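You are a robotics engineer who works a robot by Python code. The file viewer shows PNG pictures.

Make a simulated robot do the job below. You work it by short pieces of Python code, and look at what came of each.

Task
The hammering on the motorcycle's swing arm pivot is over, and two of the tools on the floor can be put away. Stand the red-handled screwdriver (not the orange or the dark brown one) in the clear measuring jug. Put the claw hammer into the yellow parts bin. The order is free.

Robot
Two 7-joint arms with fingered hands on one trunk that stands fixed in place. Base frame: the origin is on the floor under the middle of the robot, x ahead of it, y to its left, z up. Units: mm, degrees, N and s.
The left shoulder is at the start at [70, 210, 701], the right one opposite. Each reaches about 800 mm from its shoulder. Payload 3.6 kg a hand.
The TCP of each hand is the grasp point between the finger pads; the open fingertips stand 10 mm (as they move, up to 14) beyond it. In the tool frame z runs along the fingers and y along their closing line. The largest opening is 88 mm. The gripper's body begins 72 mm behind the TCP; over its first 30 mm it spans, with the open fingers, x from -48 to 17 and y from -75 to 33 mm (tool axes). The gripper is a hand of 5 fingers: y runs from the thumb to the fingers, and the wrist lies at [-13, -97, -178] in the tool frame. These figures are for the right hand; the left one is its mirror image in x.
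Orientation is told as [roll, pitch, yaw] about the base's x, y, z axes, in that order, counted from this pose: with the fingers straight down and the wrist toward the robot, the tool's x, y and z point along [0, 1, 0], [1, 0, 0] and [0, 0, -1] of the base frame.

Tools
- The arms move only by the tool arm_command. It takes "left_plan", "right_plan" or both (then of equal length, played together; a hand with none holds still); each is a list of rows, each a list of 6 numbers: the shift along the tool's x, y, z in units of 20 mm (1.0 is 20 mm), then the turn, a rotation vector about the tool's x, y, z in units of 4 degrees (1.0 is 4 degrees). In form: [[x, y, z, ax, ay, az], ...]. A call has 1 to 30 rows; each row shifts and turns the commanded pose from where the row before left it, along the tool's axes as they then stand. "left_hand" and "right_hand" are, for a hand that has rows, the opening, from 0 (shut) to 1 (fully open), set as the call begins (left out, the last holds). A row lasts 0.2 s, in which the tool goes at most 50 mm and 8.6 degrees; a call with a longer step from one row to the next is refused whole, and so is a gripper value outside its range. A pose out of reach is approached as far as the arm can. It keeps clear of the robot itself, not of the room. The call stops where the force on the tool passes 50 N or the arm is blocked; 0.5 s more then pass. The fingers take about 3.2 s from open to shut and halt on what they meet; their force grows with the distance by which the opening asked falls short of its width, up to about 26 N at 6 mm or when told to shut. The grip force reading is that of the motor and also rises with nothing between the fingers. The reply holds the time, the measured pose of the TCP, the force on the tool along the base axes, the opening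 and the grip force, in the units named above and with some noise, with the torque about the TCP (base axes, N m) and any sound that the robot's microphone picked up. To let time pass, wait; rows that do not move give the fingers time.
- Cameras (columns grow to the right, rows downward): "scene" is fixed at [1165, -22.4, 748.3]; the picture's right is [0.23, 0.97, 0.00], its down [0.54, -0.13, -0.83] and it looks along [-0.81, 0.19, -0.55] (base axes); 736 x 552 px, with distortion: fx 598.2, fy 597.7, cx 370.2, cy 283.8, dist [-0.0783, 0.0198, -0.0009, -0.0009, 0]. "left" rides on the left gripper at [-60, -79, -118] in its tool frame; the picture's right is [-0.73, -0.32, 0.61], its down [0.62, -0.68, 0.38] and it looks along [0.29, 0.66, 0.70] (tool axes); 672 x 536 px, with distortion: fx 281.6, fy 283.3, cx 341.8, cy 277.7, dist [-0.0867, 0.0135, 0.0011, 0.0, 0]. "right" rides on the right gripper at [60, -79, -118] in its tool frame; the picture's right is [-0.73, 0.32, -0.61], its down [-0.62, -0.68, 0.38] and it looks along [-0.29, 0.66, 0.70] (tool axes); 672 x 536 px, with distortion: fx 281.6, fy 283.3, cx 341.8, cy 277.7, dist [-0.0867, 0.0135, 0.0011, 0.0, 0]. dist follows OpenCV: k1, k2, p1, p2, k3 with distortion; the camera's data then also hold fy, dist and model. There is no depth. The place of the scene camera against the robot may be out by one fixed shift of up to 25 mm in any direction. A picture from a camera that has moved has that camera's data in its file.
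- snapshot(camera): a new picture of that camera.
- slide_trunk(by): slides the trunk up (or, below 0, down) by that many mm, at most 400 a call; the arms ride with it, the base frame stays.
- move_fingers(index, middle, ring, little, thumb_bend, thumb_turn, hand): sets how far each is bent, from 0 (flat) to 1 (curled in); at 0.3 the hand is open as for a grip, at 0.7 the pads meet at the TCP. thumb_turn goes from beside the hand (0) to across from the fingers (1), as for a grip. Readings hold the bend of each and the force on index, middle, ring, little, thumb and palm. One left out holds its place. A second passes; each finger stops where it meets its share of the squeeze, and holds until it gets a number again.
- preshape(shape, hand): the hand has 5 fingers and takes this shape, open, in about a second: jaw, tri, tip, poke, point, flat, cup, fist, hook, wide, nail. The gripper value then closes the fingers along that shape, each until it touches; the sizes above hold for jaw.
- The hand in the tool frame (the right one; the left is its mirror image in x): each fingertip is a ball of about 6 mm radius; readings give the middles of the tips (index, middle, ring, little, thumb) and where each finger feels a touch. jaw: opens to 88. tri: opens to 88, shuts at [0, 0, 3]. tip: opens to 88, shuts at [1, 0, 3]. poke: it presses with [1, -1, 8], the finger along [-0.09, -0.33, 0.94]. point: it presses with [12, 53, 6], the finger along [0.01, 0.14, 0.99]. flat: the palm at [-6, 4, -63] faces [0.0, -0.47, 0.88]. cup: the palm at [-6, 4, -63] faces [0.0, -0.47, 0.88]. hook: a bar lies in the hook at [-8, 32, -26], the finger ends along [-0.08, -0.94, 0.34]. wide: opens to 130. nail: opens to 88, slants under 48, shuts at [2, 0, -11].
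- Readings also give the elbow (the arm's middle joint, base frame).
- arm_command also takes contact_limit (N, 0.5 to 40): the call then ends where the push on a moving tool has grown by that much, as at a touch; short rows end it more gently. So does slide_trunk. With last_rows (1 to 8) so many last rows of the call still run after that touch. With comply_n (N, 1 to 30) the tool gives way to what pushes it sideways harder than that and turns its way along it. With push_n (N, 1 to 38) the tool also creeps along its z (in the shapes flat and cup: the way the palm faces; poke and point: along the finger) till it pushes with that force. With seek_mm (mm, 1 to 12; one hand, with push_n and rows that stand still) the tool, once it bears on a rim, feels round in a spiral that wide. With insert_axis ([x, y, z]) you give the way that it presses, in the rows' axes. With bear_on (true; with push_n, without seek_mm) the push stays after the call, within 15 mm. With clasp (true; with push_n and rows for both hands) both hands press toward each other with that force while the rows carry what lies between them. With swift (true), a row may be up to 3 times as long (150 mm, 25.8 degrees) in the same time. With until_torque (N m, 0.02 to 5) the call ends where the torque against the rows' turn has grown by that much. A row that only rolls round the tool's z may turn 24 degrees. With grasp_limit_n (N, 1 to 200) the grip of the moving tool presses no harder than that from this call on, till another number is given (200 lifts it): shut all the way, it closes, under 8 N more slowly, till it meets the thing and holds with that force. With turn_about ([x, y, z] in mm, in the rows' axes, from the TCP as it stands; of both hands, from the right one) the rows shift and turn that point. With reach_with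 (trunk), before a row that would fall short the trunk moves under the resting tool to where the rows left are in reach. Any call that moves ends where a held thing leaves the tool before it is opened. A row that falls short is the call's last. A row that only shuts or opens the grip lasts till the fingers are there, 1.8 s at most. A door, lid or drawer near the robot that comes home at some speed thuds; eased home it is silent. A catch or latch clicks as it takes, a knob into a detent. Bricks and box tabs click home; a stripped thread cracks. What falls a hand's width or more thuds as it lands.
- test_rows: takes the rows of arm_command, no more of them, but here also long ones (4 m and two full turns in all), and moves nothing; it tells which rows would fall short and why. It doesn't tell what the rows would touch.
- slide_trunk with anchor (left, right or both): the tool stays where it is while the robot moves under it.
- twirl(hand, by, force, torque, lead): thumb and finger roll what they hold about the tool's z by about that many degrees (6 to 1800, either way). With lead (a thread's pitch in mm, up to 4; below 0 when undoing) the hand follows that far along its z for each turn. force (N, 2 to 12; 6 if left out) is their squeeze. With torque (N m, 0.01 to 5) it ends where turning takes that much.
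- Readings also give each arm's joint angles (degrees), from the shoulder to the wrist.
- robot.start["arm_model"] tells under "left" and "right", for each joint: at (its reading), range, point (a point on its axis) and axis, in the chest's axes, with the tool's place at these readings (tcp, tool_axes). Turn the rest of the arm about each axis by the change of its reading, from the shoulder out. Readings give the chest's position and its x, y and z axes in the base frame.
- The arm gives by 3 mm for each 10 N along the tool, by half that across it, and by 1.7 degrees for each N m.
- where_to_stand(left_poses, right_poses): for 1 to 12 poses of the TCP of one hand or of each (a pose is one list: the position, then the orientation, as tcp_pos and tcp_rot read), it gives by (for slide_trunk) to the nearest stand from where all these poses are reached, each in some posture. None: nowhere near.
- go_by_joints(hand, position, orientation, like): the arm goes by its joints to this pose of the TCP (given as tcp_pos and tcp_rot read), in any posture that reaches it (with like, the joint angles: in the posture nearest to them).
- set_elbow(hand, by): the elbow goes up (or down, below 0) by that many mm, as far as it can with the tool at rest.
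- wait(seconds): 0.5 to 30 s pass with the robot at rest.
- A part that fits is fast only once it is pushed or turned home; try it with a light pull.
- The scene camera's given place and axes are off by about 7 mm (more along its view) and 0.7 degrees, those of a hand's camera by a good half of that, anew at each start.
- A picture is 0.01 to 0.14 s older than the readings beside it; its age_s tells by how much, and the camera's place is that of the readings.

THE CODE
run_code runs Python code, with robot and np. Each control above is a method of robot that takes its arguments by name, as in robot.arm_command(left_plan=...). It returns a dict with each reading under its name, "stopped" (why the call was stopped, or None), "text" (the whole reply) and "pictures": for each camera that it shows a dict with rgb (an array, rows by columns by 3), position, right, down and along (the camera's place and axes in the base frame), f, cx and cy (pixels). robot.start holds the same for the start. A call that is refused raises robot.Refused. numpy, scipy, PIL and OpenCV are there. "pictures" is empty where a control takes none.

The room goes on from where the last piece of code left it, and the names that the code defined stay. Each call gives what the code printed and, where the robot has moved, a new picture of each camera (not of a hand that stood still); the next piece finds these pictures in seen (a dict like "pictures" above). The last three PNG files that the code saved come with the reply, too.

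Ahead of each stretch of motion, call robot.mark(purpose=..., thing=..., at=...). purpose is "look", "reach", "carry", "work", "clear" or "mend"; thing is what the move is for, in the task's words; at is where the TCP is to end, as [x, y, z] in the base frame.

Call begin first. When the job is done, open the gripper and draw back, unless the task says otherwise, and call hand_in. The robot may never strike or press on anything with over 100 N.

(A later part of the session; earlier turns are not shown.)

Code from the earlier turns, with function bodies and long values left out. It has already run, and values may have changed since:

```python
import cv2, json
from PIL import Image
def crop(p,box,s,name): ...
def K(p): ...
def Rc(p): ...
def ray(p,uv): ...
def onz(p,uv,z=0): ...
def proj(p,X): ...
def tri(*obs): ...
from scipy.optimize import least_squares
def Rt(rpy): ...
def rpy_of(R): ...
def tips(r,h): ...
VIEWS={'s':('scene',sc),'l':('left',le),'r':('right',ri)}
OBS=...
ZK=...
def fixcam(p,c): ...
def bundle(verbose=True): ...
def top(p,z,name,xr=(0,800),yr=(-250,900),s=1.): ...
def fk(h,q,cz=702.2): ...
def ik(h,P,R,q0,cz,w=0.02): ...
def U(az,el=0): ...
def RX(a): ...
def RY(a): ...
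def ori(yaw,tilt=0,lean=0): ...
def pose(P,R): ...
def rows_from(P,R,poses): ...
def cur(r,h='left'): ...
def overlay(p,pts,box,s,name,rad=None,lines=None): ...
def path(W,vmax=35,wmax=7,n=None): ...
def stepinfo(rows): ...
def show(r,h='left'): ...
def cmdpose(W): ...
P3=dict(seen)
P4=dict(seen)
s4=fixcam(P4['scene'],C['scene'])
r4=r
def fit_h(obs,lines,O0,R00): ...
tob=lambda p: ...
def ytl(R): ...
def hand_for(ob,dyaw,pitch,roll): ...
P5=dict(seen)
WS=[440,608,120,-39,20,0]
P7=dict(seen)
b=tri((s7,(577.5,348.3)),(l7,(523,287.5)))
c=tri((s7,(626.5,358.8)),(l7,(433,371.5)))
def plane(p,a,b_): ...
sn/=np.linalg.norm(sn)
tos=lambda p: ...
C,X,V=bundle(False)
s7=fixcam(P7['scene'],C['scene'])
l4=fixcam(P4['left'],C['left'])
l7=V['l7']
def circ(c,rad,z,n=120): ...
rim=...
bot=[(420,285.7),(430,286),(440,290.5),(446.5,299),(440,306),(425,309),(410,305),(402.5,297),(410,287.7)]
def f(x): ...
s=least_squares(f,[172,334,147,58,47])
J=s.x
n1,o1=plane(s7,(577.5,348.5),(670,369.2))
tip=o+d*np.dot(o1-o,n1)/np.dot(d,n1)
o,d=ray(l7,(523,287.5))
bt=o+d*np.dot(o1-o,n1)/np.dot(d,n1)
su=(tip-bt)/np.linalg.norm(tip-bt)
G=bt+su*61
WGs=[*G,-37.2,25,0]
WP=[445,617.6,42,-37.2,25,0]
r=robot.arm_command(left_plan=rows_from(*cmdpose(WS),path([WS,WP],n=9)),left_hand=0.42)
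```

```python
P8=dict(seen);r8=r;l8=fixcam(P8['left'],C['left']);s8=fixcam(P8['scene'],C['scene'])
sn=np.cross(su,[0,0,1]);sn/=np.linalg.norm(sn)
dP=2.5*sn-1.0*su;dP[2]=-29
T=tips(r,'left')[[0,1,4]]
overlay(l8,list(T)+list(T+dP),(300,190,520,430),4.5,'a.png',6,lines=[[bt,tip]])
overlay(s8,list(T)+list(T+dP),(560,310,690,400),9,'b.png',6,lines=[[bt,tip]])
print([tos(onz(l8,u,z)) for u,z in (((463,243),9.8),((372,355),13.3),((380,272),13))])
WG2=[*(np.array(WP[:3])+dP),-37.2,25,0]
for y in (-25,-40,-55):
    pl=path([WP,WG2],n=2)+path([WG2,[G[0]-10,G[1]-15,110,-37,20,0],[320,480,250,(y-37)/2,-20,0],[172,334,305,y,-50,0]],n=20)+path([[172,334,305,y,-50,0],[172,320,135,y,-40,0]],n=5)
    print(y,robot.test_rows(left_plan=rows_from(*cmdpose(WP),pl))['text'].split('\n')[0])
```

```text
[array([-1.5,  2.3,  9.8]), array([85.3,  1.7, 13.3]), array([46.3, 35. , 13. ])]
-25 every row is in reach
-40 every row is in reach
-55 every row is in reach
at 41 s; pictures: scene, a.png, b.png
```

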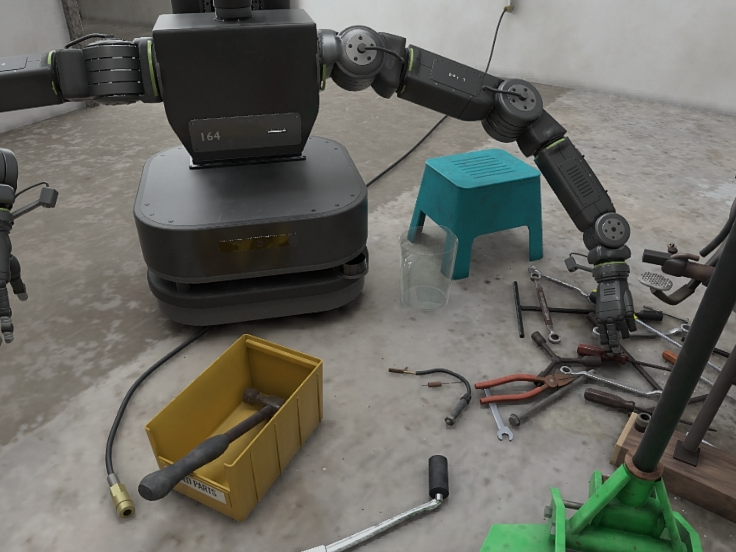

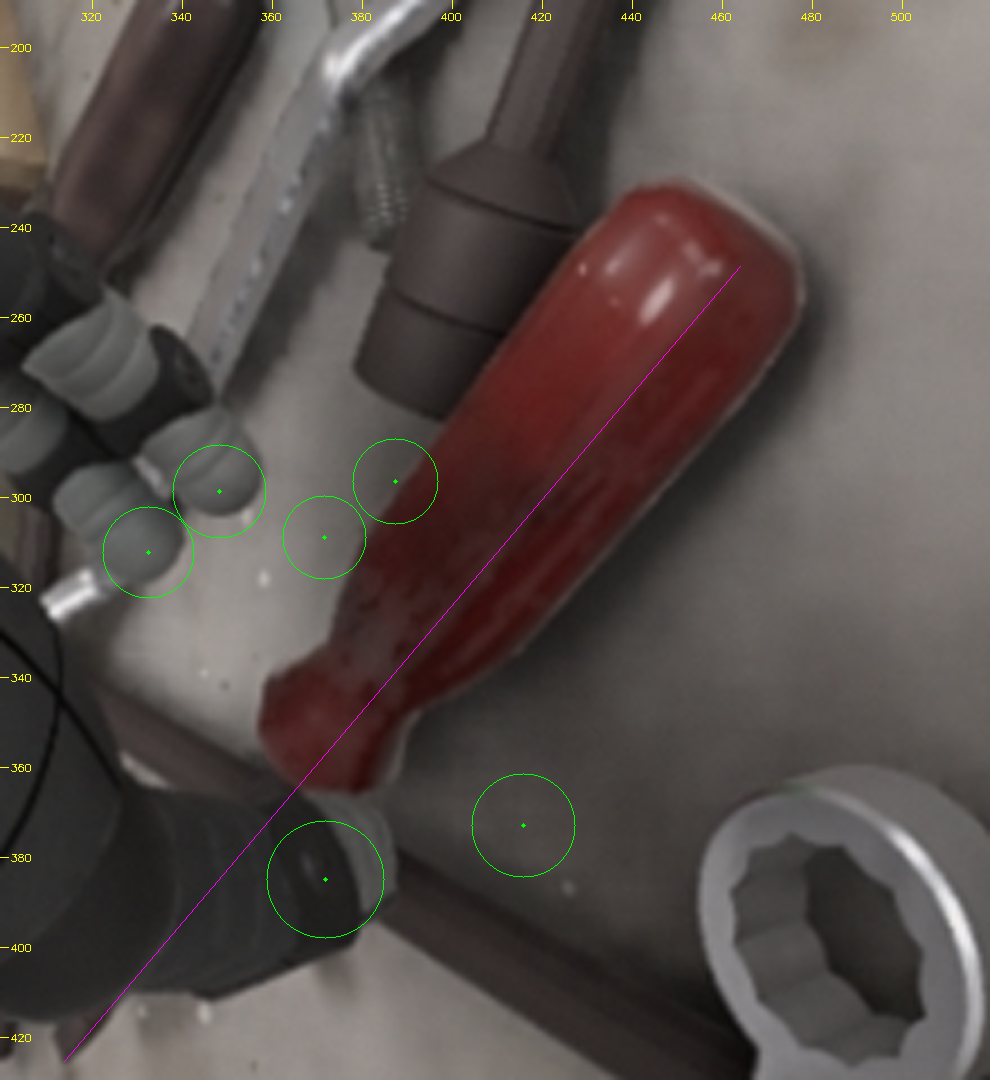

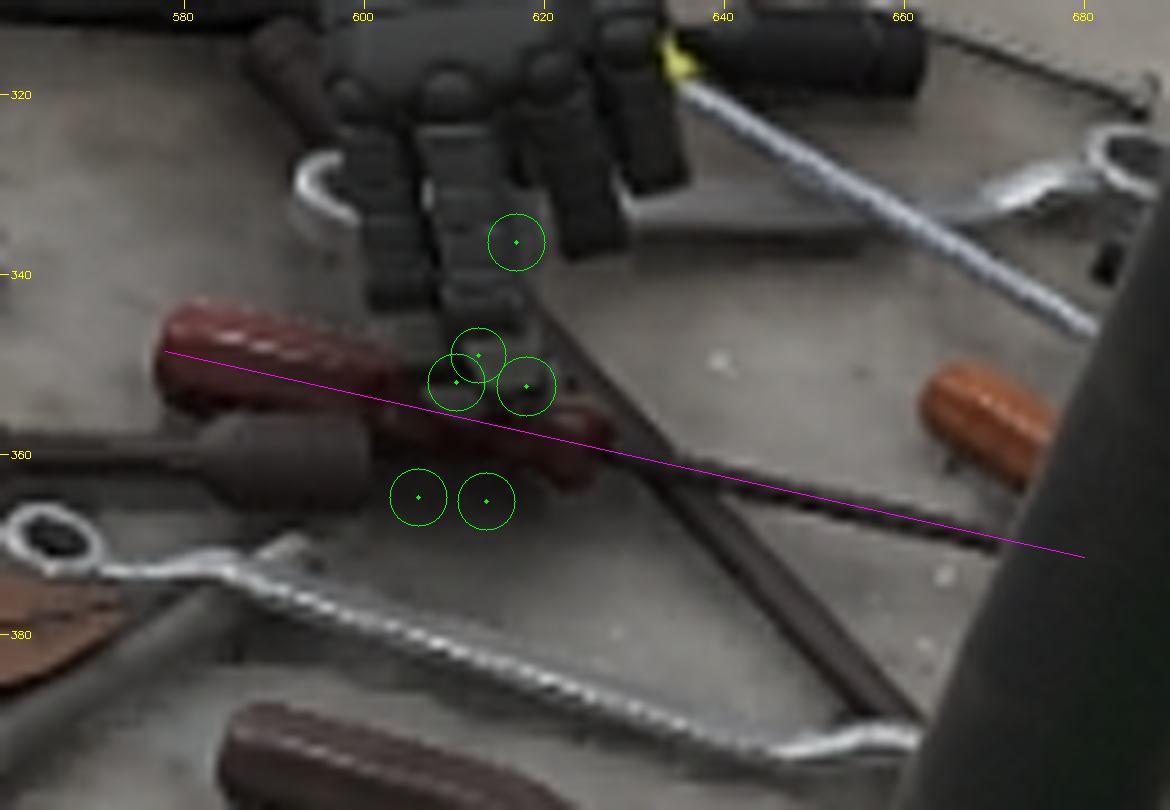

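```python
dP=3*sn;dP[2]=-29
WG2=[*(np.array(WP[:3])+dP),-37.2,25,0]
r=robot.arm_command(left_plan=rows_from(*cmdpose(WP),path([WP,WG2],n=6)),contact_limit=3);show(r)
print(np.array([tos(p) for p in tips(r,'left')]))
if r['left_tcp_pos'][2]<15.5:
    r=robot.arm_command(left_plan=[[0]*6],left_hand=0.0,grasp_limit_n=10);show(r)
```

```text
stopped: None
t: 43.1
left_tcp_pos: [446.4, 616.2, 13.7]
left_tcp_rot: [25.1, 0.1, -37.4]
left_force: [0.2, 0.7, 1.2]
left_ft_torque: [-0.02, -0.03, 0.0]
left_gripper_width: 35.1
left_gripper_force: 0.0
left_shape: tri
left_bend: [0.54, 0.53, 0.95, 0.96, 0.54, 1.0]
left_finger forces: [1.3, 0.0, 0.0, 0.0, 0.0, 0.1]
left_fingertips: [[-7.1, 22.9, 2.8], [6.4, 24.0, 4.4], [20.8, -6.3, -46.3], [31.4, -7.4, -51.8], [0.1, -25.8, 2.3]]
left_touch: [[-10.0, 25.1, 10.1], -, -, -, -]
left_joint angles: [24.3, 66.2, -57.8, 44.9, 156.1, -29.9, -124.3]
left_elbow: [145.9, 480.4, 354.8]
left joints allow a turn about the tool's z of: [30.0, -200.0]
chest position: [0.0, -0.3, 480.6]
[[ 55.2  24.8   8.1]
 [ 68.3  26.   12.4]
 [ 62.2  -4.3  64.5]
 [ 69.8  -5.3  73.9]
 [ 61.9 -23.9  11.7]]
stopped: None
t: 45.4
left_tcp_pos: [446.2, 616.0, 13.8]
left_tcp_rot: [25.1, 0.1, -37.5]
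left_force: [0.7, -2.1, 1.8]
left_mean force: [1.15, -0.84, 2.23]
left_ft_torque: [-0.04, 0.0, 0.01]
left_gripper_width: 14.3
left_gripper_force: 9.8
left_shape: tri
left_bend: [0.65, 0.65, 0.99, 1.0, 0.62, 1.0]
left_finger forces: [7.1, 4.2, 0.0, 0.1, 8.3, 0.1]
left_fingertips: [[-6.9, 10.7, 4.0], [7.8, 12.2, 3.1], [21.5, -5.6, -51.6], [30.0, -7.2, -56.2], [0.4, -14.8, 3.0]]
left_touch: [[-8.0, 8.9, 3.5], [7.0, 8.4, 1.4], -, -, [-0.5, -12.2, -1.0]]
left_joint angles: [24.2, 66.2, -57.8, 45.0, 156.1, -29.9, -124.2]
left_elbow: [145.9, 480.4, 354.8]
left joints allow a turn about the tool's z of: [30.0, -200.0]
chest position: [-0.1, -0.3, 480.5]
at 45 s; pictures: scene, left
```

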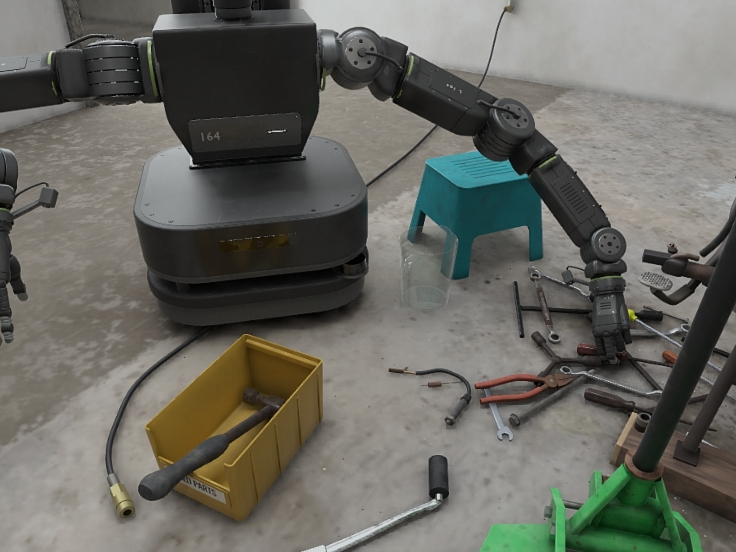

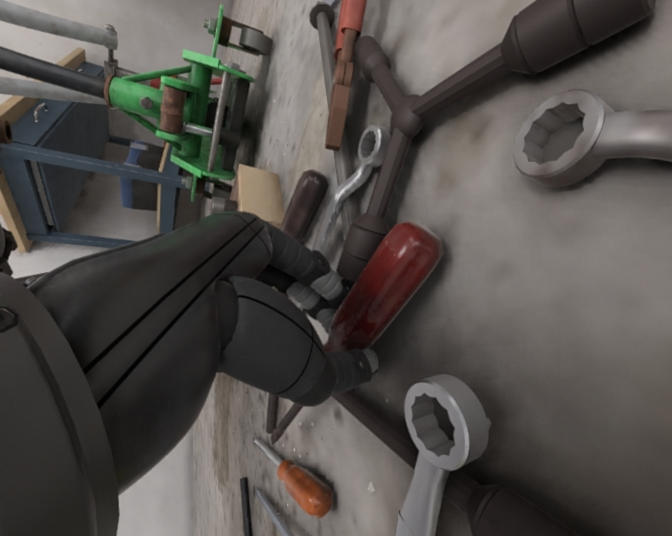

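```python
WL=[432,603,105,-37.5,20,0]
robot.mark(purpose="carry",thing="red-handled screwdriver",at=[170,335,290])
r=robot.arm_command(left_plan=rows_from(*cmdpose(WG2),path([WG2,[445,616,42,-37.2,25,0],WL],vmax=15,n=10)));show(r)
```

```text
stopped: None
t: 48.0
left_tcp_pos: [431.4, 601.9, 104.6]
left_tcp_rot: [20.0, -0.1, -37.5]
left_force: [0.3, -0.3, -1.1]
left_ft_torque: [0.04, 0.01, -0.01]
left_gripper_width: 14.0
left_gripper_force: 10.2
left_shape: tri
left_bend: [0.66, 0.65, 1.0, 1.0, 0.62, 1.0]
left_finger forces: [4.8, 4.6, 0.1, 0.0, 8.4, 0.0]
left_fingertips: [[-7.8, 9.8, 3.6], [6.9, 11.3, 3.5], [21.1, -4.0, -55.4], [30.8, -5.3, -59.2], [0.4, -14.8, 3.0]]
left_touch: [[-7.9, 7.5, 1.3], [8.8, 9.1, 1.3], -, -, [-0.3, -11.8, -1.1]]
left_joint angles: [13.1, 83.3, -45.9, 68.3, 144.2, -29.4, -101.2]
left_elbow: [103.5, 512.8, 429.5]
left joints allow a turn about the tool's z of: [110.0, -20.0]
chest position: [0.5, 0.8, 481.8]
at 48 s; pictures: scene, left
```

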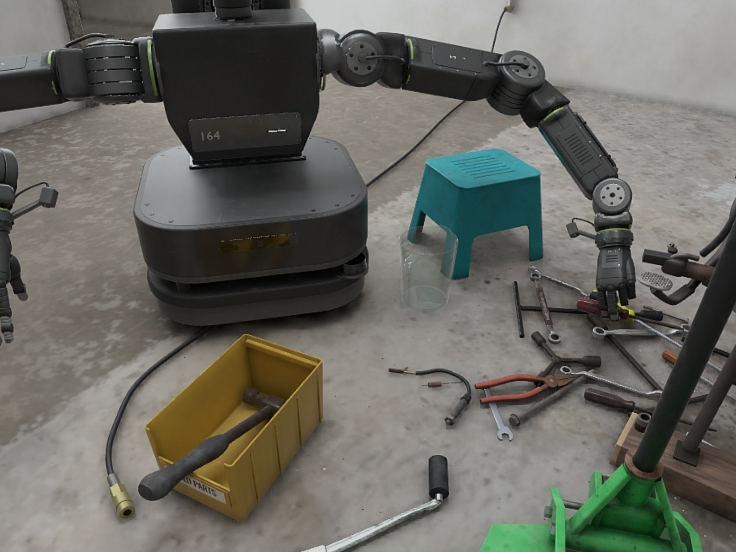

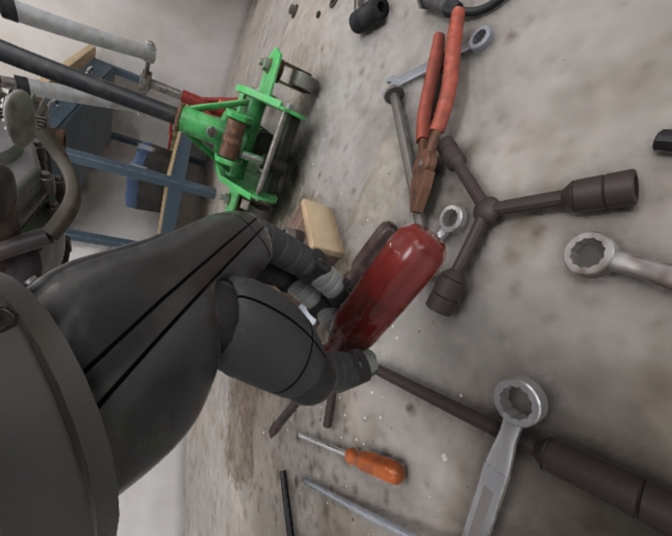

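```python
P9=dict(seen);r9=r;l9=fixcam(P9['left'],C['left']);s9=fixcam(P9['scene'],C['scene'])
Pt,Rtt=cur(r9)
def fit_sd(obs,b0,u0,L=183.5):
    def f(x):
        u=U(*x[3:]);e=[]
        for p,s,uv in obs:e+=list(proj(p,x[:3]+u*s)[0]-uv)
        return e
    s=least_squares(f,[*b0,np.degrees(np.arctan2(u0[1],u0[0])),np.degrees(np.arcsin(u0[2]))]);print('res',s.fun);return s.x[:3],U(*s.x[3:])
b9,u9=fit_sd([(l9,0,(431.5,234)),(l9,183.5,(270.5,435.5)),(s9,0,(578,303))],Pt-61*su,su)
sb_t=Rtt.T@(b9-Pt);su_t=Rtt.T@u9;print(sb_t,np.round(su_t,3).tolist(),sb_t+183.5*su_t)
# hand as spheres (x,y,z,r), left tool frame
def chain(pts,n=4):
    pts=np.array(pts,float);return np.vstack([np.linspace(a,b,n) for a,b in zip(pts[:-1],pts[1:])])
def handmodel(op=0):
    return np.vstack([chain([[-7.5,10+op,3.5,6],[-8,22+op,-8,7],[-10,33+op*.6,-26,8],[-12,21,-62,9]]),chain([[7,11+op,3.5,6],[7,24+op,-8,7],[7,36+op*.6,-26,8],[6,23,-62,9]]),
    chain([[21,-4,-55,6],[22,-8,-42,7],[23,8,-27,8],[24,21,-62,9]]),chain([[31,-5,-59,6],[33,-6,-47,7],[36,8,-36,8],[41,18,-66,9]]),
    chain([[0,-15-op,3,6],[0,-29-op,-16,9],[0,-33-op*.6,-45,12],[2,-28,-80,18]]),
    chain([[-7,14,-70,13],[0,-50,-122,18]],7),chain([[15,14,-70,15],[13,-50,-122,22]],7),chain([[35,10,-74,14],[33,-25,-100,16],[24,-50,-122,19]]),chain([[13,-62,-133,33],[13,-97,-178,40]])])
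H=handmodel()
def drawhand(p,rr,box,s,name,H,extra=None):
    P_,R_=cur(rr);overlay(p,[],box,s,name,lines=extra);im=np.array(Image.open(name))
    for h in H:
        x=P_+R_@h[:3];uv=proj(p,x)[0];cv2.circle(im,(int((uv[0]-box[0]+.5)*s),int((uv[1]-box[1]+.5)*s)),int(s*p['f']*h[3]/np.dot(x-p['position'],p['along'])),(0,255,0),1)
    crop(p,box,s,name);Image.fromarray(np.hstack([np.array(Image.open(name)),im])).save(name)
drawhand(s9,r9,(560,170,700,340),5,'a.png',H,[[b9,b9+183.5*u9]])
drawhand(s4,r4,(460,205,600,360),5,'b.png',handmodel(-2))
```

```text
res [-0.3  0.5  0.   0.  -2.7 -0. ]
[-59.6  -1.7 -24. ] [0.944, -0.007, 0.329] [113.7  -3.   36.4]
at 48 s; pictures: a.png, b.png
```

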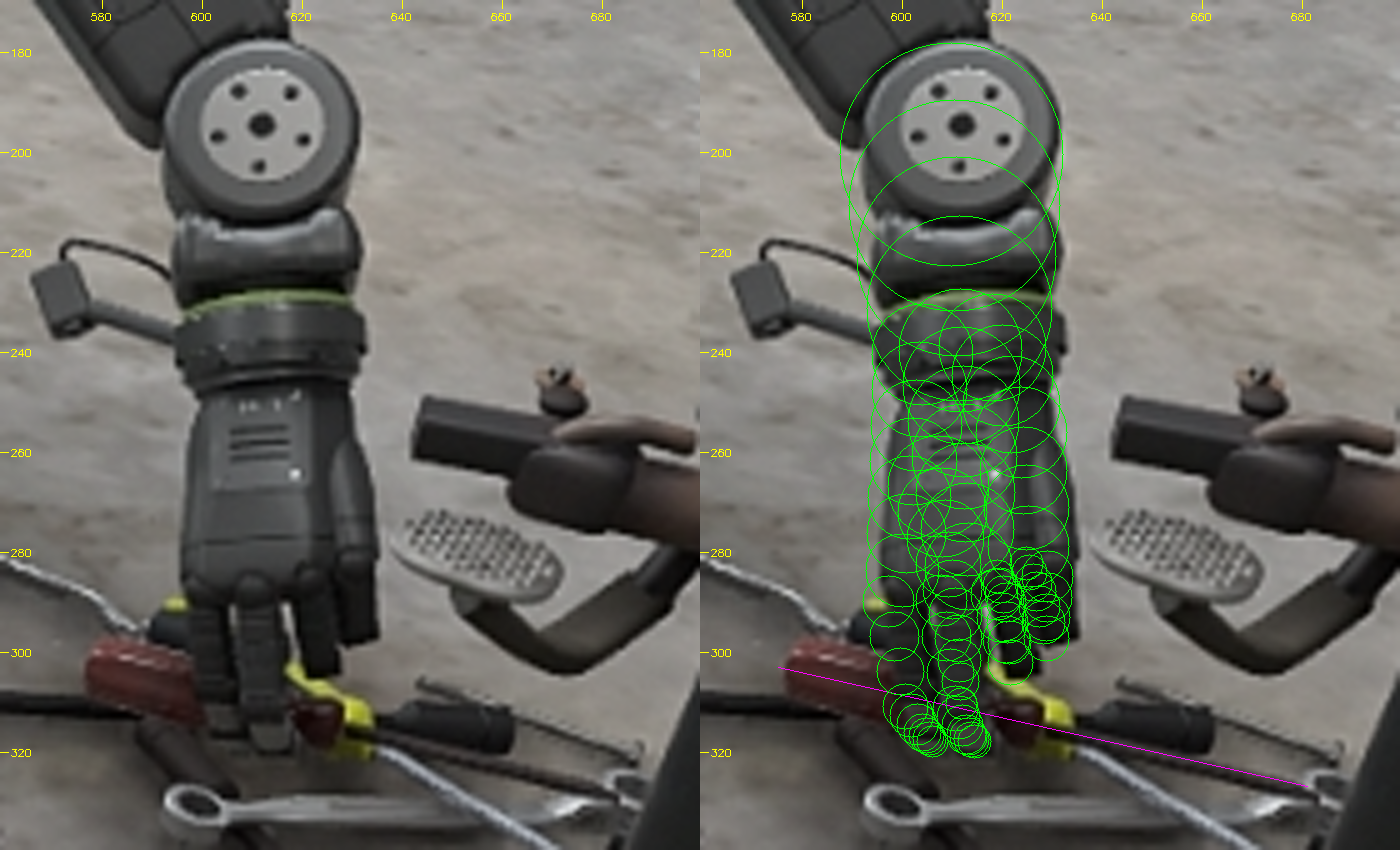

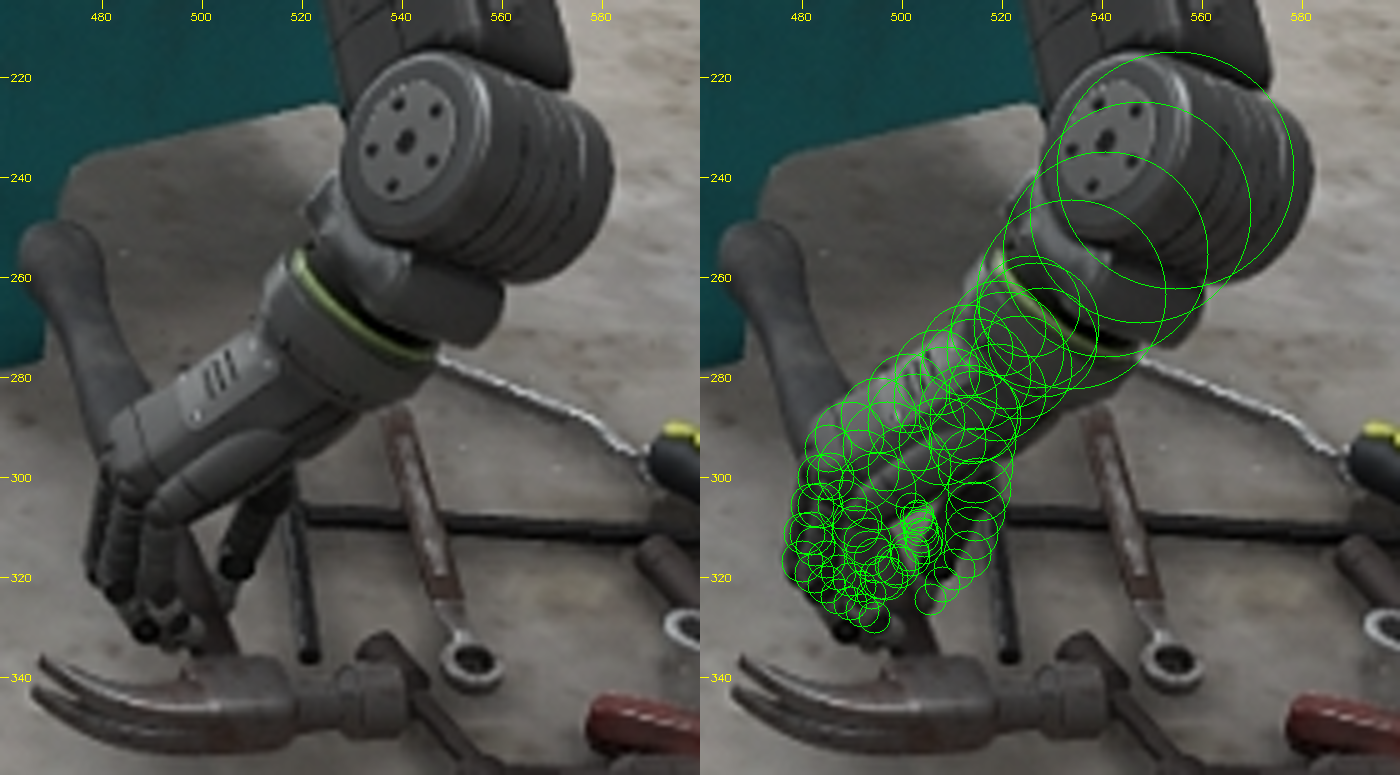

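```python
from scipy.optimize import minimize
JC=np.array([169.5,335]);
def jugdist(Pw):
    rho=np.linalg.norm(Pw[:,:2]-JC,axis=1);q=np.c_[rho,Pw[:,2]];a=np.array([47,3.]);b=np.array([58,145.5]);t=np.clip((q-a)@(b-a)/np.dot(b-a,b-a),0,1)
    d=np.linalg.norm(q-a-t[:,None]*(b-a),axis=1);out=(rho>47+11*t)&(t<1);return np.where(out,-d,d)-1.5
def sdmodel(): return np.array([[*(sb_t+s*su_t),rad] for s,rad in [(8,11.5),(18,11.5),(28,11.5),(38,11.5),(50,11.5),(85,9),(120,3),(150,3),(181,3)]])
def clear(W,M):
    p,R=cmdpose(W);return jugdist(p+M[:,:3]@R.T)-M[:,3]
def best(yaw,mh=6,ms=5,lmax=15):
    Ho=np.vstack([handmodel(0),handmodel(8)]);SD=sdmodel()
    Wf=lambda x:[x[0],x[1],x[2],yaw,x[3],x[4]]
    tipz=lambda x:(x[:3]+ori(yaw,x[3],x[4])@(sb_t+183.5*su_t))[2]
    s=minimize(tipz,[*JC,170,-50,0],constraints=[{'type':'ineq','fun':lambda x:np.r_[clear(Wf(x),Ho)-mh,clear(Wf(x),SD)-ms,tipz(x)-3]}],bounds=[(0,400),(200,500),(80,250),(-80,-20),(-lmax,lmax)],method='SLSQP')
    return Wf(s.x)
def sdinfo(W):
    p,R=cmdpose(W);t=p+R@(sb_t+183.5*su_t);b=p+R@sb_t;return 'tip',t-[*JC,0],'butt',b-[*JC,0],'lean',round(np.degrees(np.arccos(-(R@su_t)[2])),1),'wrist',p+R@[13,-97,-178],'cam',p+R@[-60,-79,-118]
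for lm in (0,10,20,35):
  for mh,ms in ((7,5),(4,3)):
    W=best(-45,mh,ms,lm);print(lm,mh,np.array(W),*sdinfo(W))
```

```text
0 7 [147.7 312.5 140.5 -45.  -43.9   0. ] tip [16.1 19.7 35.4] butt [-41.7 -39.8 199.1] lean 26.9 wrist [173.  475.  259.8] cam [119.1 395.6 267.1]
0 4 [146.7 312.  127.8 -45.  -39.8   0. ] tip [20.3 24.4 27. ] butt [-45.6 -43.2 184.4] lean 31.0 wrist [165.7 468.3 256.2] cam [111.6 388.7 256.8]
10 7 [154.2 311.6 131.2 -45.  -37.7 -10. ] tip [34.9 22.1 32.9] butt [-42.7 -42.5 186.1] lean 33.4 wrist [140.5 476.8 248.6] cam [ 95.4 391.8 249. ]
10 4 [150.5 307.9 127.6 -45.  -41.4 -10. ] tip [26.7 13.8 25.2] butt [-43.8 -43.7 184.5] lean 29.7 wrist [142.1 478.2 237.9] cam [ 97.1 393.4 244.2]
20 7 [155.4 309.9 131.6 -45.  -38.4 -14.1] tip [37.3 17.7 32.7] butt [-42.4 -42.8 186.6] lean 33.0 wrist [130.9 479.7 240.2] cam [ 89.5 393.  243.5]
20 4 [151.9 306.8 127.5 -45.  -41.6 -13.3] tip [29.3 11.1 25. ] butt [-43.4 -43.8 184.3] lean 29.8 wrist [134.  480.2 231.8] cam [ 92.  394.  239.7]
35 7 [155.4 309.9 131.6 -45.  -38.4 -14.1] tip [37.3 17.7 32.7] butt [-42.4 -42.8 186.6] lean 33.0 wrist [130.9 479.7 240.2] cam [ 89.5 393.  243.5]
35 4 [151.9 306.8 127.5 -45.  -41.6 -13.3] tip [29.3 11.1 25. ] butt [-43.4 -43.8 184.3] lean 29.8 wrist [134.  480.2 231.8] cam [ 92.  394.  239.7]
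at 48 s; pictures: none, as the robot has not moved
```

```python
WR=best(-50,6,4,0);print(np.array(WR),*sdinfo(WR))
def at_tip(t,yaw,tilt,lean=0): return [*(np.array(t,float)-ori(yaw,tilt,lean)@(sb_t+183.5*su_t)),yaw,tilt,lean]
WJ=at_tip([JC[0]+14,JC[1]+14,166],-50,-44);print(np.array(WJ))
pl=path([WL,[385,552,190,-40,5,0],[270,432,275,-46,-28,0],WJ],vmax=27,wmax=5)
rl=rows_from(*cmdpose(WL),pl);print(stepinfo(rl))
print(np.array([p+R@(sb_t+183.5*su_t) for p,R in pl]))
t=robot.test_rows(left_plan=rows_from(*cmdpose(WL),pl+path([WJ,WR],n=30-len(pl))))['text'];print(t)
if t.startswith('every row'):
    robot.mark(purpose="carry",thing="red-handled screwdriver",at=[float(v) for v in WJ[:3]])
    r=robot.arm_command(left_plan=rl);show(r)
```

```text
[148.  316.3 128.6 -50.  -35.9   0. ] tip [30.8 29.  32.4] butt [-48.8 -39.4 182.9] lean 34.9 wrist [173.7 464.4 265.2] cam [113.  390.  259.3]
[142.2 310.4 271.2 -50.  -44.    0. ]
(23, np.float64(24.7), np.float64(4.7))
[[500.1 696.7 113.8]
 [495.6 690.9 122. ]
 [488.3 681.6 133.5]
 [479.  669.9 145.5]
 [468.9 657.2 155.7]
 [457.8 643.5 163.4]
 [445.5 628.3 169.8]
 [431.9 611.5 175.9]
 [416.9 593.2 181.4]
 [400.7 573.9 186.2]
 [383.5 553.8 189.8]
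 [365.6 533.4 191.9]
 [347.4 513.2 192.1]
 [329.4 493.7 189.8]
 [311.5 474.8 185.9]
 [293.1 455.8 182.4]
 [274.3 436.8 179.1]
 [255.3 417.9 176.1]
 [236.  399.1 173.2]
 [216.7 380.4 170.5]
 [200.1 364.6 168.2]
 [189.  354.2 166.7]
 [183.5 349.  166. ]]
every row is in reach
left fingertips at the last pose, as now bent (base frame): [[148.0, 304.0, 130.0], [159.0, 310.0, 121.0], [183.0, 352.0, 160.0], [190.0, 359.0, 158.0], [137.0, 328.0, 126.0]]
stopped: None
t: 53.2
left_tcp_pos: [141.6, 310.7, 271.7]
left_tcp_rot: [-43.7, 0.1, -49.7]
left_force: [-0.2, 0.1, -1.3]
left_ft_torque: [0.05, -0.03, -0.04]
left_gripper_width: 13.3
left_gripper_force: 9.5
left_shape: tri
left_bend: [0.68, 0.66, 1.0, 1.0, 0.62, 1.0]
left_finger forces: [3.9, 3.7, 0.0, 0.0, 7.2, 0.0]
left_fingertips: [[-7.8, 9.5, 2.7], [7.1, 11.2, 2.5], [21.1, -4.0, -55.4], [30.8, -5.3, -59.2], [-0.1, -14.0, 2.9]]
left_touch: [[-8.4, 7.3, -1.7], [7.1, 7.5, 0.3], -, -, [0.5, -11.5, -3.0]]
left_joint angles: [40.0, 124.9, -84.2, 132.1, 154.0, -60.6, -69.0]
left_elbow: [-23.1, 475.6, 600.4]
left joints allow a turn about the tool's z of: [40.0, -30.0]
chest position: [2.3, -0.6, 479.9]
at 53 s; pictures: scene, left
```

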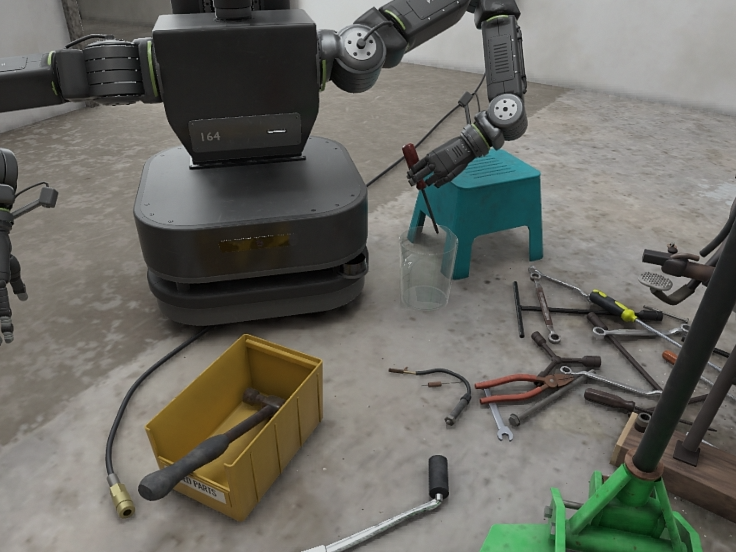

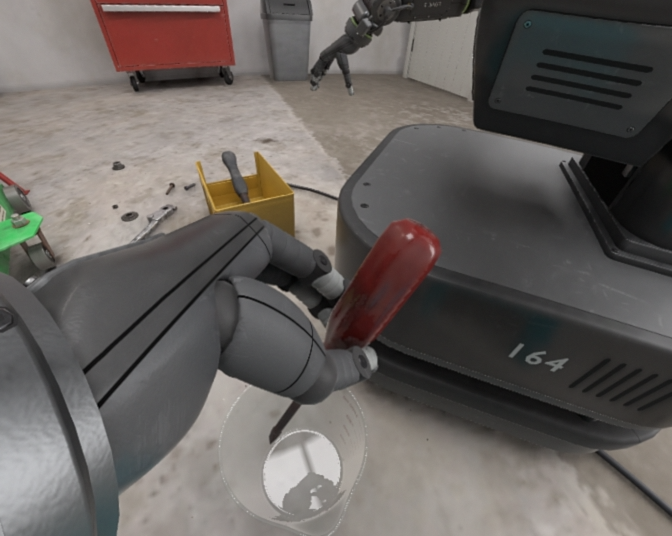

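```python
P10=dict(seen);r10=r;l10=fixcam(P10['left'],C['left']);s10=fixcam(P10['scene'],C['scene']);Pt,Rtt=cur(r10)
L_=[Pt+Rtt@sb_t,Pt+Rtt@(sb_t+183.5*su_t)]
overlay(l10,[],(200,200,460,536),3.2,'a.png',lines=[circ(JC,58,145),circ(JC,47,3),L_])
drawhand(s10,r10,(385,90,535,320),4.5,'b.png',handmodel(0),[L_])
```

```text
at 53 s; pictures: a.png, b.png
```

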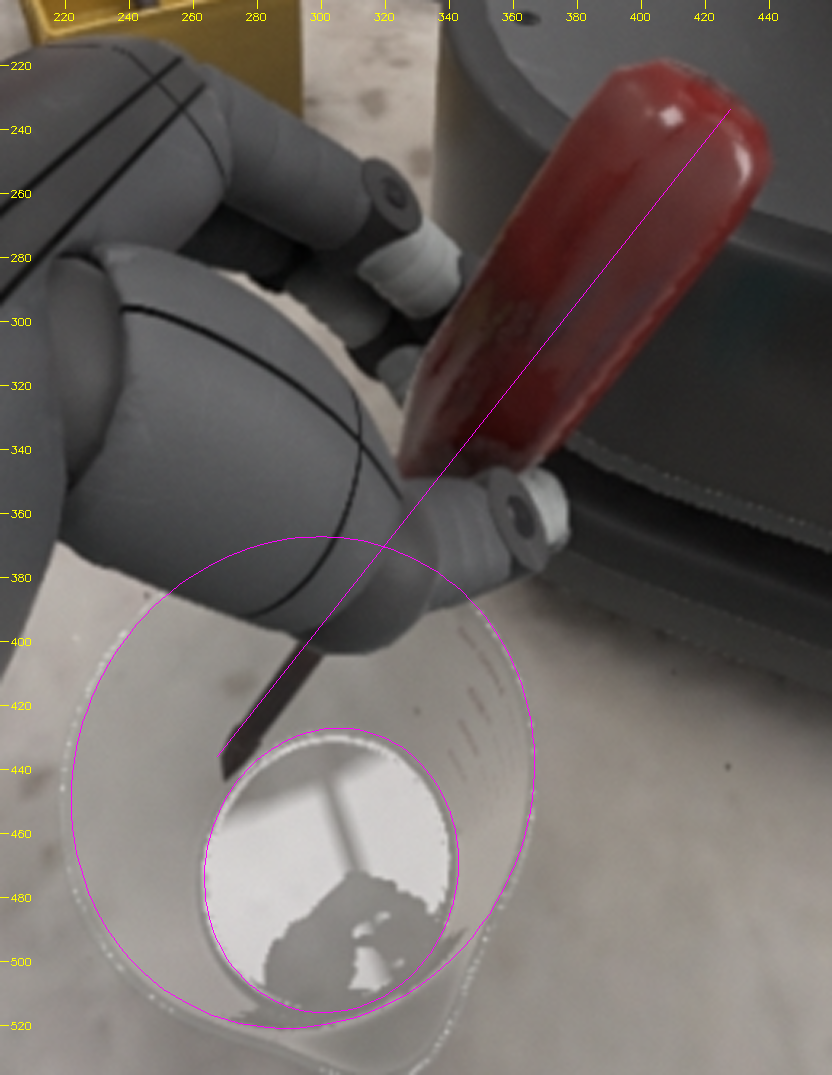

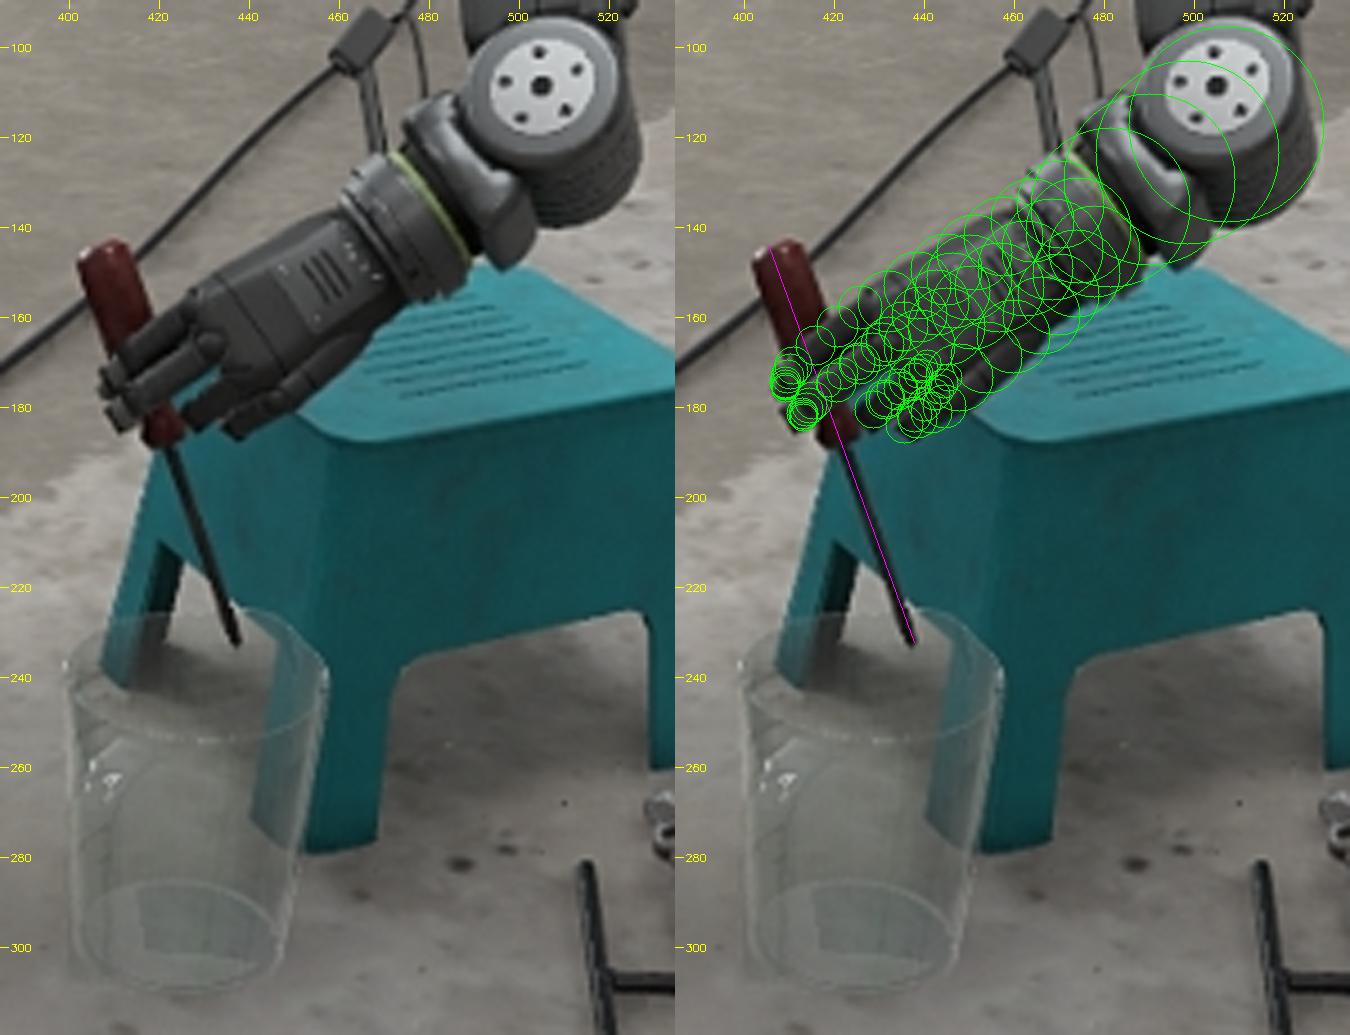

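```python
b10,u10=fit_sd([(l10,0,(425,230)),(l10,183.5,(269.5,440)),(s10,0,(407,145)),(s10,183.5,(437.5,232.5))],Pt+Rtt@sb_t,Rtt@su_t)
sb_t=Rtt.T@(b10-Pt);su_t=Rtt.T@u10;print(sb_t,np.round(su_t,3).tolist(),sb_t+183.5*su_t)
rimL=[(219.5,446),(222,425),(238,398),(227,485),(243,508),(367,440),(362,405),(360,475)]
rimS=rim
def f(x): return [np.linalg.norm(onz(s10,u,x[2])[:2]-x[:2])-x[3] for u in rimS]+[np.linalg.norm(onz(l10,u,x[2])[:2]-x[:2])-x[3] for u in rimL]
s=least_squares(f,[170,335,145,58]);print(s.x,s.fun);JC=s.x[:2];JZ,JR=s.x[2:]
def jugdist(Pw):
    rho=np.linalg.norm(Pw[:,:2]-JC,axis=1);q=np.c_[rho,Pw[:,2]];a=np.array([48,3.]);b=np.array([JR,JZ]);t=np.clip((q-a)@(b-a)/np.dot(b-a,b-a),0,1)
    d=np.linalg.norm(q-a-t[:,None]*(b-a),axis=1);out=(rho>48+(JR-48)*t)&(t<1);return np.where(out,-d,d)-1.5
def chain(pts,n=8):
    pts=np.array(pts,float);return np.vstack([np.linspace(a,b,n) for a,b in zip(pts[:-1],pts[1:])])
def best(yaw,tilt,mh,ms):
    Ho=np.vstack([handmodel(0),handmodel(8)]);SD=sdmodel();Wf=lambda x:[*x,yaw,tilt,0]
    s=minimize(lambda x:x[2],[150,315,160],constraints=[{'type':'ineq','fun':lambda x:np.r_[clear(Wf(x),Ho)-mh,clear(Wf(x),SD)-ms]}],method='SLSQP');return Wf(s.x)
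for tl in (-38,-40,-42,-45,-48):
    W=best(-50,tl,5,3);print(np.array(W),*sdinfo(W)[:6])
```

```text
res [-0.3  0.4  0.2 -0.3 -1.1 -1.   0.6 -1.1]
[-59.5  -1.2 -26. ] [0.939, -0.026, 0.344] [112.8  -6.   37.1]
[169.8 335.3 145.8  58.7] [ 0.1 -0.3 -0.1  0.8  0.9 -1.1 -2.4 -1.6 -1.   0.1 -1.7  0.5  1.5 -0.2
  0.7  1.5 -0.1  1.8  0.8]
[145.8 314.9 126.8 -50.  -38.    0. ] tip [22.7 26.7 28.1] butt [-48.4 -39.3 183.9] lean 31.9
[145.3 314.5 129.5 -50.  -40.    0. ] tip [19.5 24.  28.6] butt [-47.4 -38.4 187.7] lean 29.9
[144.7 314.  132.3 -50.  -42.    0. ] tip [16.2 21.3 29.2] butt [-46.4 -37.5 191.4] lean 27.9
[143.9 313.4 136.2 -50.  -45.    0. ] tip [11.2 17.1 30.2] butt [-44.9 -36.1 196.6] lean 24.9
[142.9 313.2 139.6 -50.  -48.    0. ] tip [ 5.8 13.3 31. ] butt [-43.4 -34.3 201.2] lean 21.9
at 53 s; pictures: none, as the robot has not moved
```

```python
WR=best(-50,-41,5,3);WM=[WR[0]+1,WR[1]+1,WR[2]+22,-50,-41,0]
pa=path([WJ,WM],vmax=16);pb=path([WM,WR],n=6)
Hc=handmodel(0);SD=sdmodel()
cl=np.array([[p[2],clear([*p,*ytl(R)],Hc).min(),clear([*p,*ytl(R)],SD).min()] for p,R in pa+pb]);print(cl)
t=robot.test_rows(left_plan=rows_from(*cmdpose(WJ),pa+pb))['text'];print(t)
if t.startswith('every row') and cl[:,1:].min()>2.5:
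    robot.mark(purpose="carry",thing="red-handled screwdriver",at=[float(v) for v in WR[:3]])
    r=robot.arm_command(left_plan=rows_from(*cmdpose(WJ),pa));err=np.array(r['left_tcp_pos'])-WM[:3];print(r['stopped'],err)
    if r['stopped'] is None:
        WRc=[*(np.array(WR[:3])-err*0.7),*WR[3:]]
        r=robot.arm_command(left_plan=rows_from(*cmdpose(WM),path([WM,WRc],n=6)),contact_limit=2.5);show(r);print(np.array(WR))
```

```text
[[267.6 109.1  40.4]
 [260.4 102.1  37.3]
 [249.7  91.8  34.5]
 [237.1  79.8  32.3]
 [224.6  68.1  30.2]
 [212.   56.6  28.1]
 [199.5  45.7  26. ]
 [187.   35.6  23.9]
 [174.4  26.5  21.8]
 [163.7  19.4  20. ]
 [156.5  14.9  18.8]
 [152.9  13.1  18.2]
 [151.1  12.3  18.1]
 [147.4  10.9  15.7]
 [141.9  10.   12.6]
 [136.4   8.2  10.3]
 [132.7   5.9   7.8]
 [130.9   5.    6.7]]
every row is in reach
left fingertips at the last pose, as now bent (base frame): [[144.0, 303.0, 133.0], [155.0, 309.0, 124.0], [182.0, 351.0, 158.0], [189.0, 358.0, 155.0], [135.0, 324.0, 129.0]]
None [ 0.7  0.6 -0.9]
stopped: None
t: 58.0
left_tcp_pos: [144.6, 313.4, 131.8]
left_tcp_rot: [-40.7, 0.1, -49.7]
left_force: [0.0, -0.6, 0.0]
left_ft_torque: [0.01, 0.02, -0.02]
left_gripper_width: 13.1
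left_gripper_force: 10.1
left_shape: tri
left_bend: [0.68, 0.66, 1.0, 1.0, 0.63, 1.0]
left_finger forces: [4.1, 4.2, 0.0, 0.0, 8.1, 0.0]
left_fingertips: [[-7.8, 9.5, 2.7], [7.1, 11.2, 2.5], [21.1, -4.0, -55.4], [30.8, -5.3, -59.2], [-0.1, -14.0, 2.9]]
left_touch: [[-8.4, 7.4, -1.9], [6.4, 8.2, -0.7], -, -, [0.1, -10.9, -2.9]]
left_joint angles: [38.8, 103.4, -100.8, 118.0, 152.0, -44.7, -82.8]
left_elbow: [38.5, 516.0, 513.0]
left joints allow a turn about the tool's z of: [60.0, -50.0]
chest position: [2.4, -0.5, 479.9]
[145.  314.2 130.9 -50.  -41.    0. ]
at 58 s; pictures: scene, left
```

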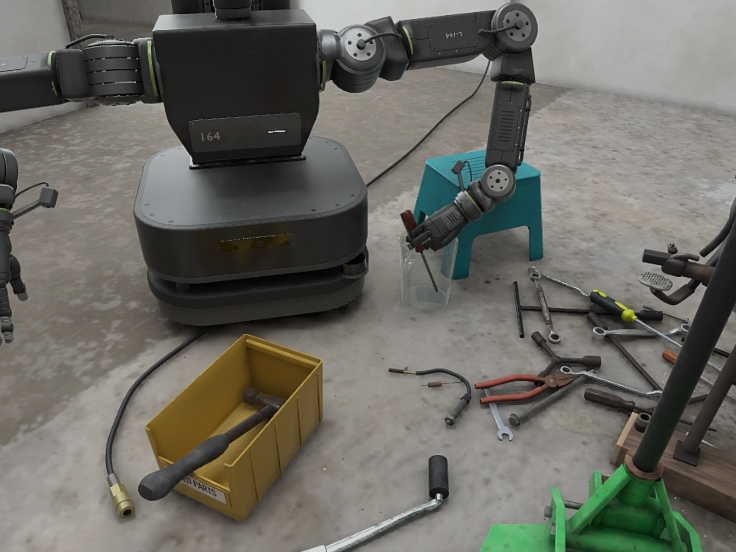

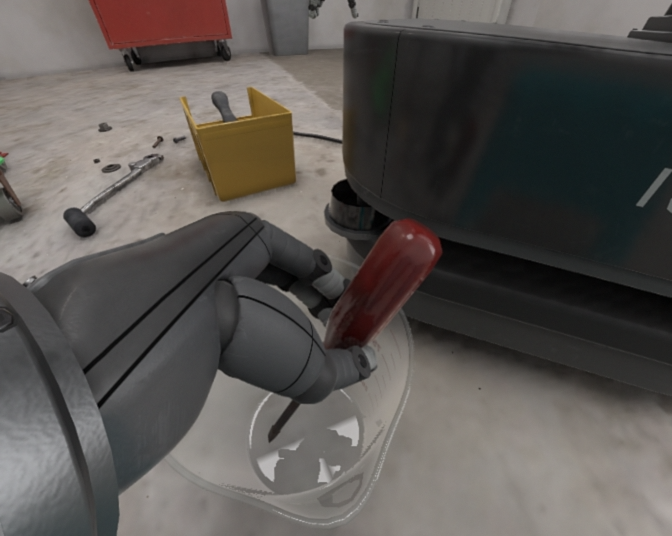

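```python
robot.mark(purpose="clear",thing="red-handled screwdriver",at=[float(v) for v in WR[:3]])
r=robot.arm_command(left_plan=[[0]*6]*2,left_hand=0.33);show(r)
q=robot.snapshot(camera='scene');crop(q['pictures']['scene'],(385,190,490,320),8,'a.png')
```

```text
stopped: None
t: 59.9
left_tcp_pos: [144.6, 313.4, 132.0]
left_tcp_rot: [-40.7, 0.1, -49.8]
left_force: [1.3, -0.2, 0.3]
left_mean force: [-0.08, -0.02, -0.31]
left_ft_torque: [-0.01, -0.03, 0.01]
left_gripper_width: 29.4
left_gripper_force: 0.0
left_shape: tri
left_bend: [0.57, 0.57, 0.96, 0.97, 0.57, 1.0]
left_finger forces: [0.0, 0.0, 0.0, 0.1, 0.0, 0.0]
left_fingertips: [[-7.1, 19.9, 3.2], [7.1, 20.2, 3.2], [21.1, -6.1, -47.6], [30.7, -6.3, -53.5], [-0.3, -20.8, 3.0]]
left_joint angles: [38.8, 103.5, -100.7, 118.0, 152.0, -44.8, -82.7]
left_elbow: [35.8, 514.7, 511.0]
left joints allow a turn about the tool's z of: [60.0, -50.0]
chest position: [2.4, -0.5, 479.9]
at 60 s; pictures: scene, left, a.png
```

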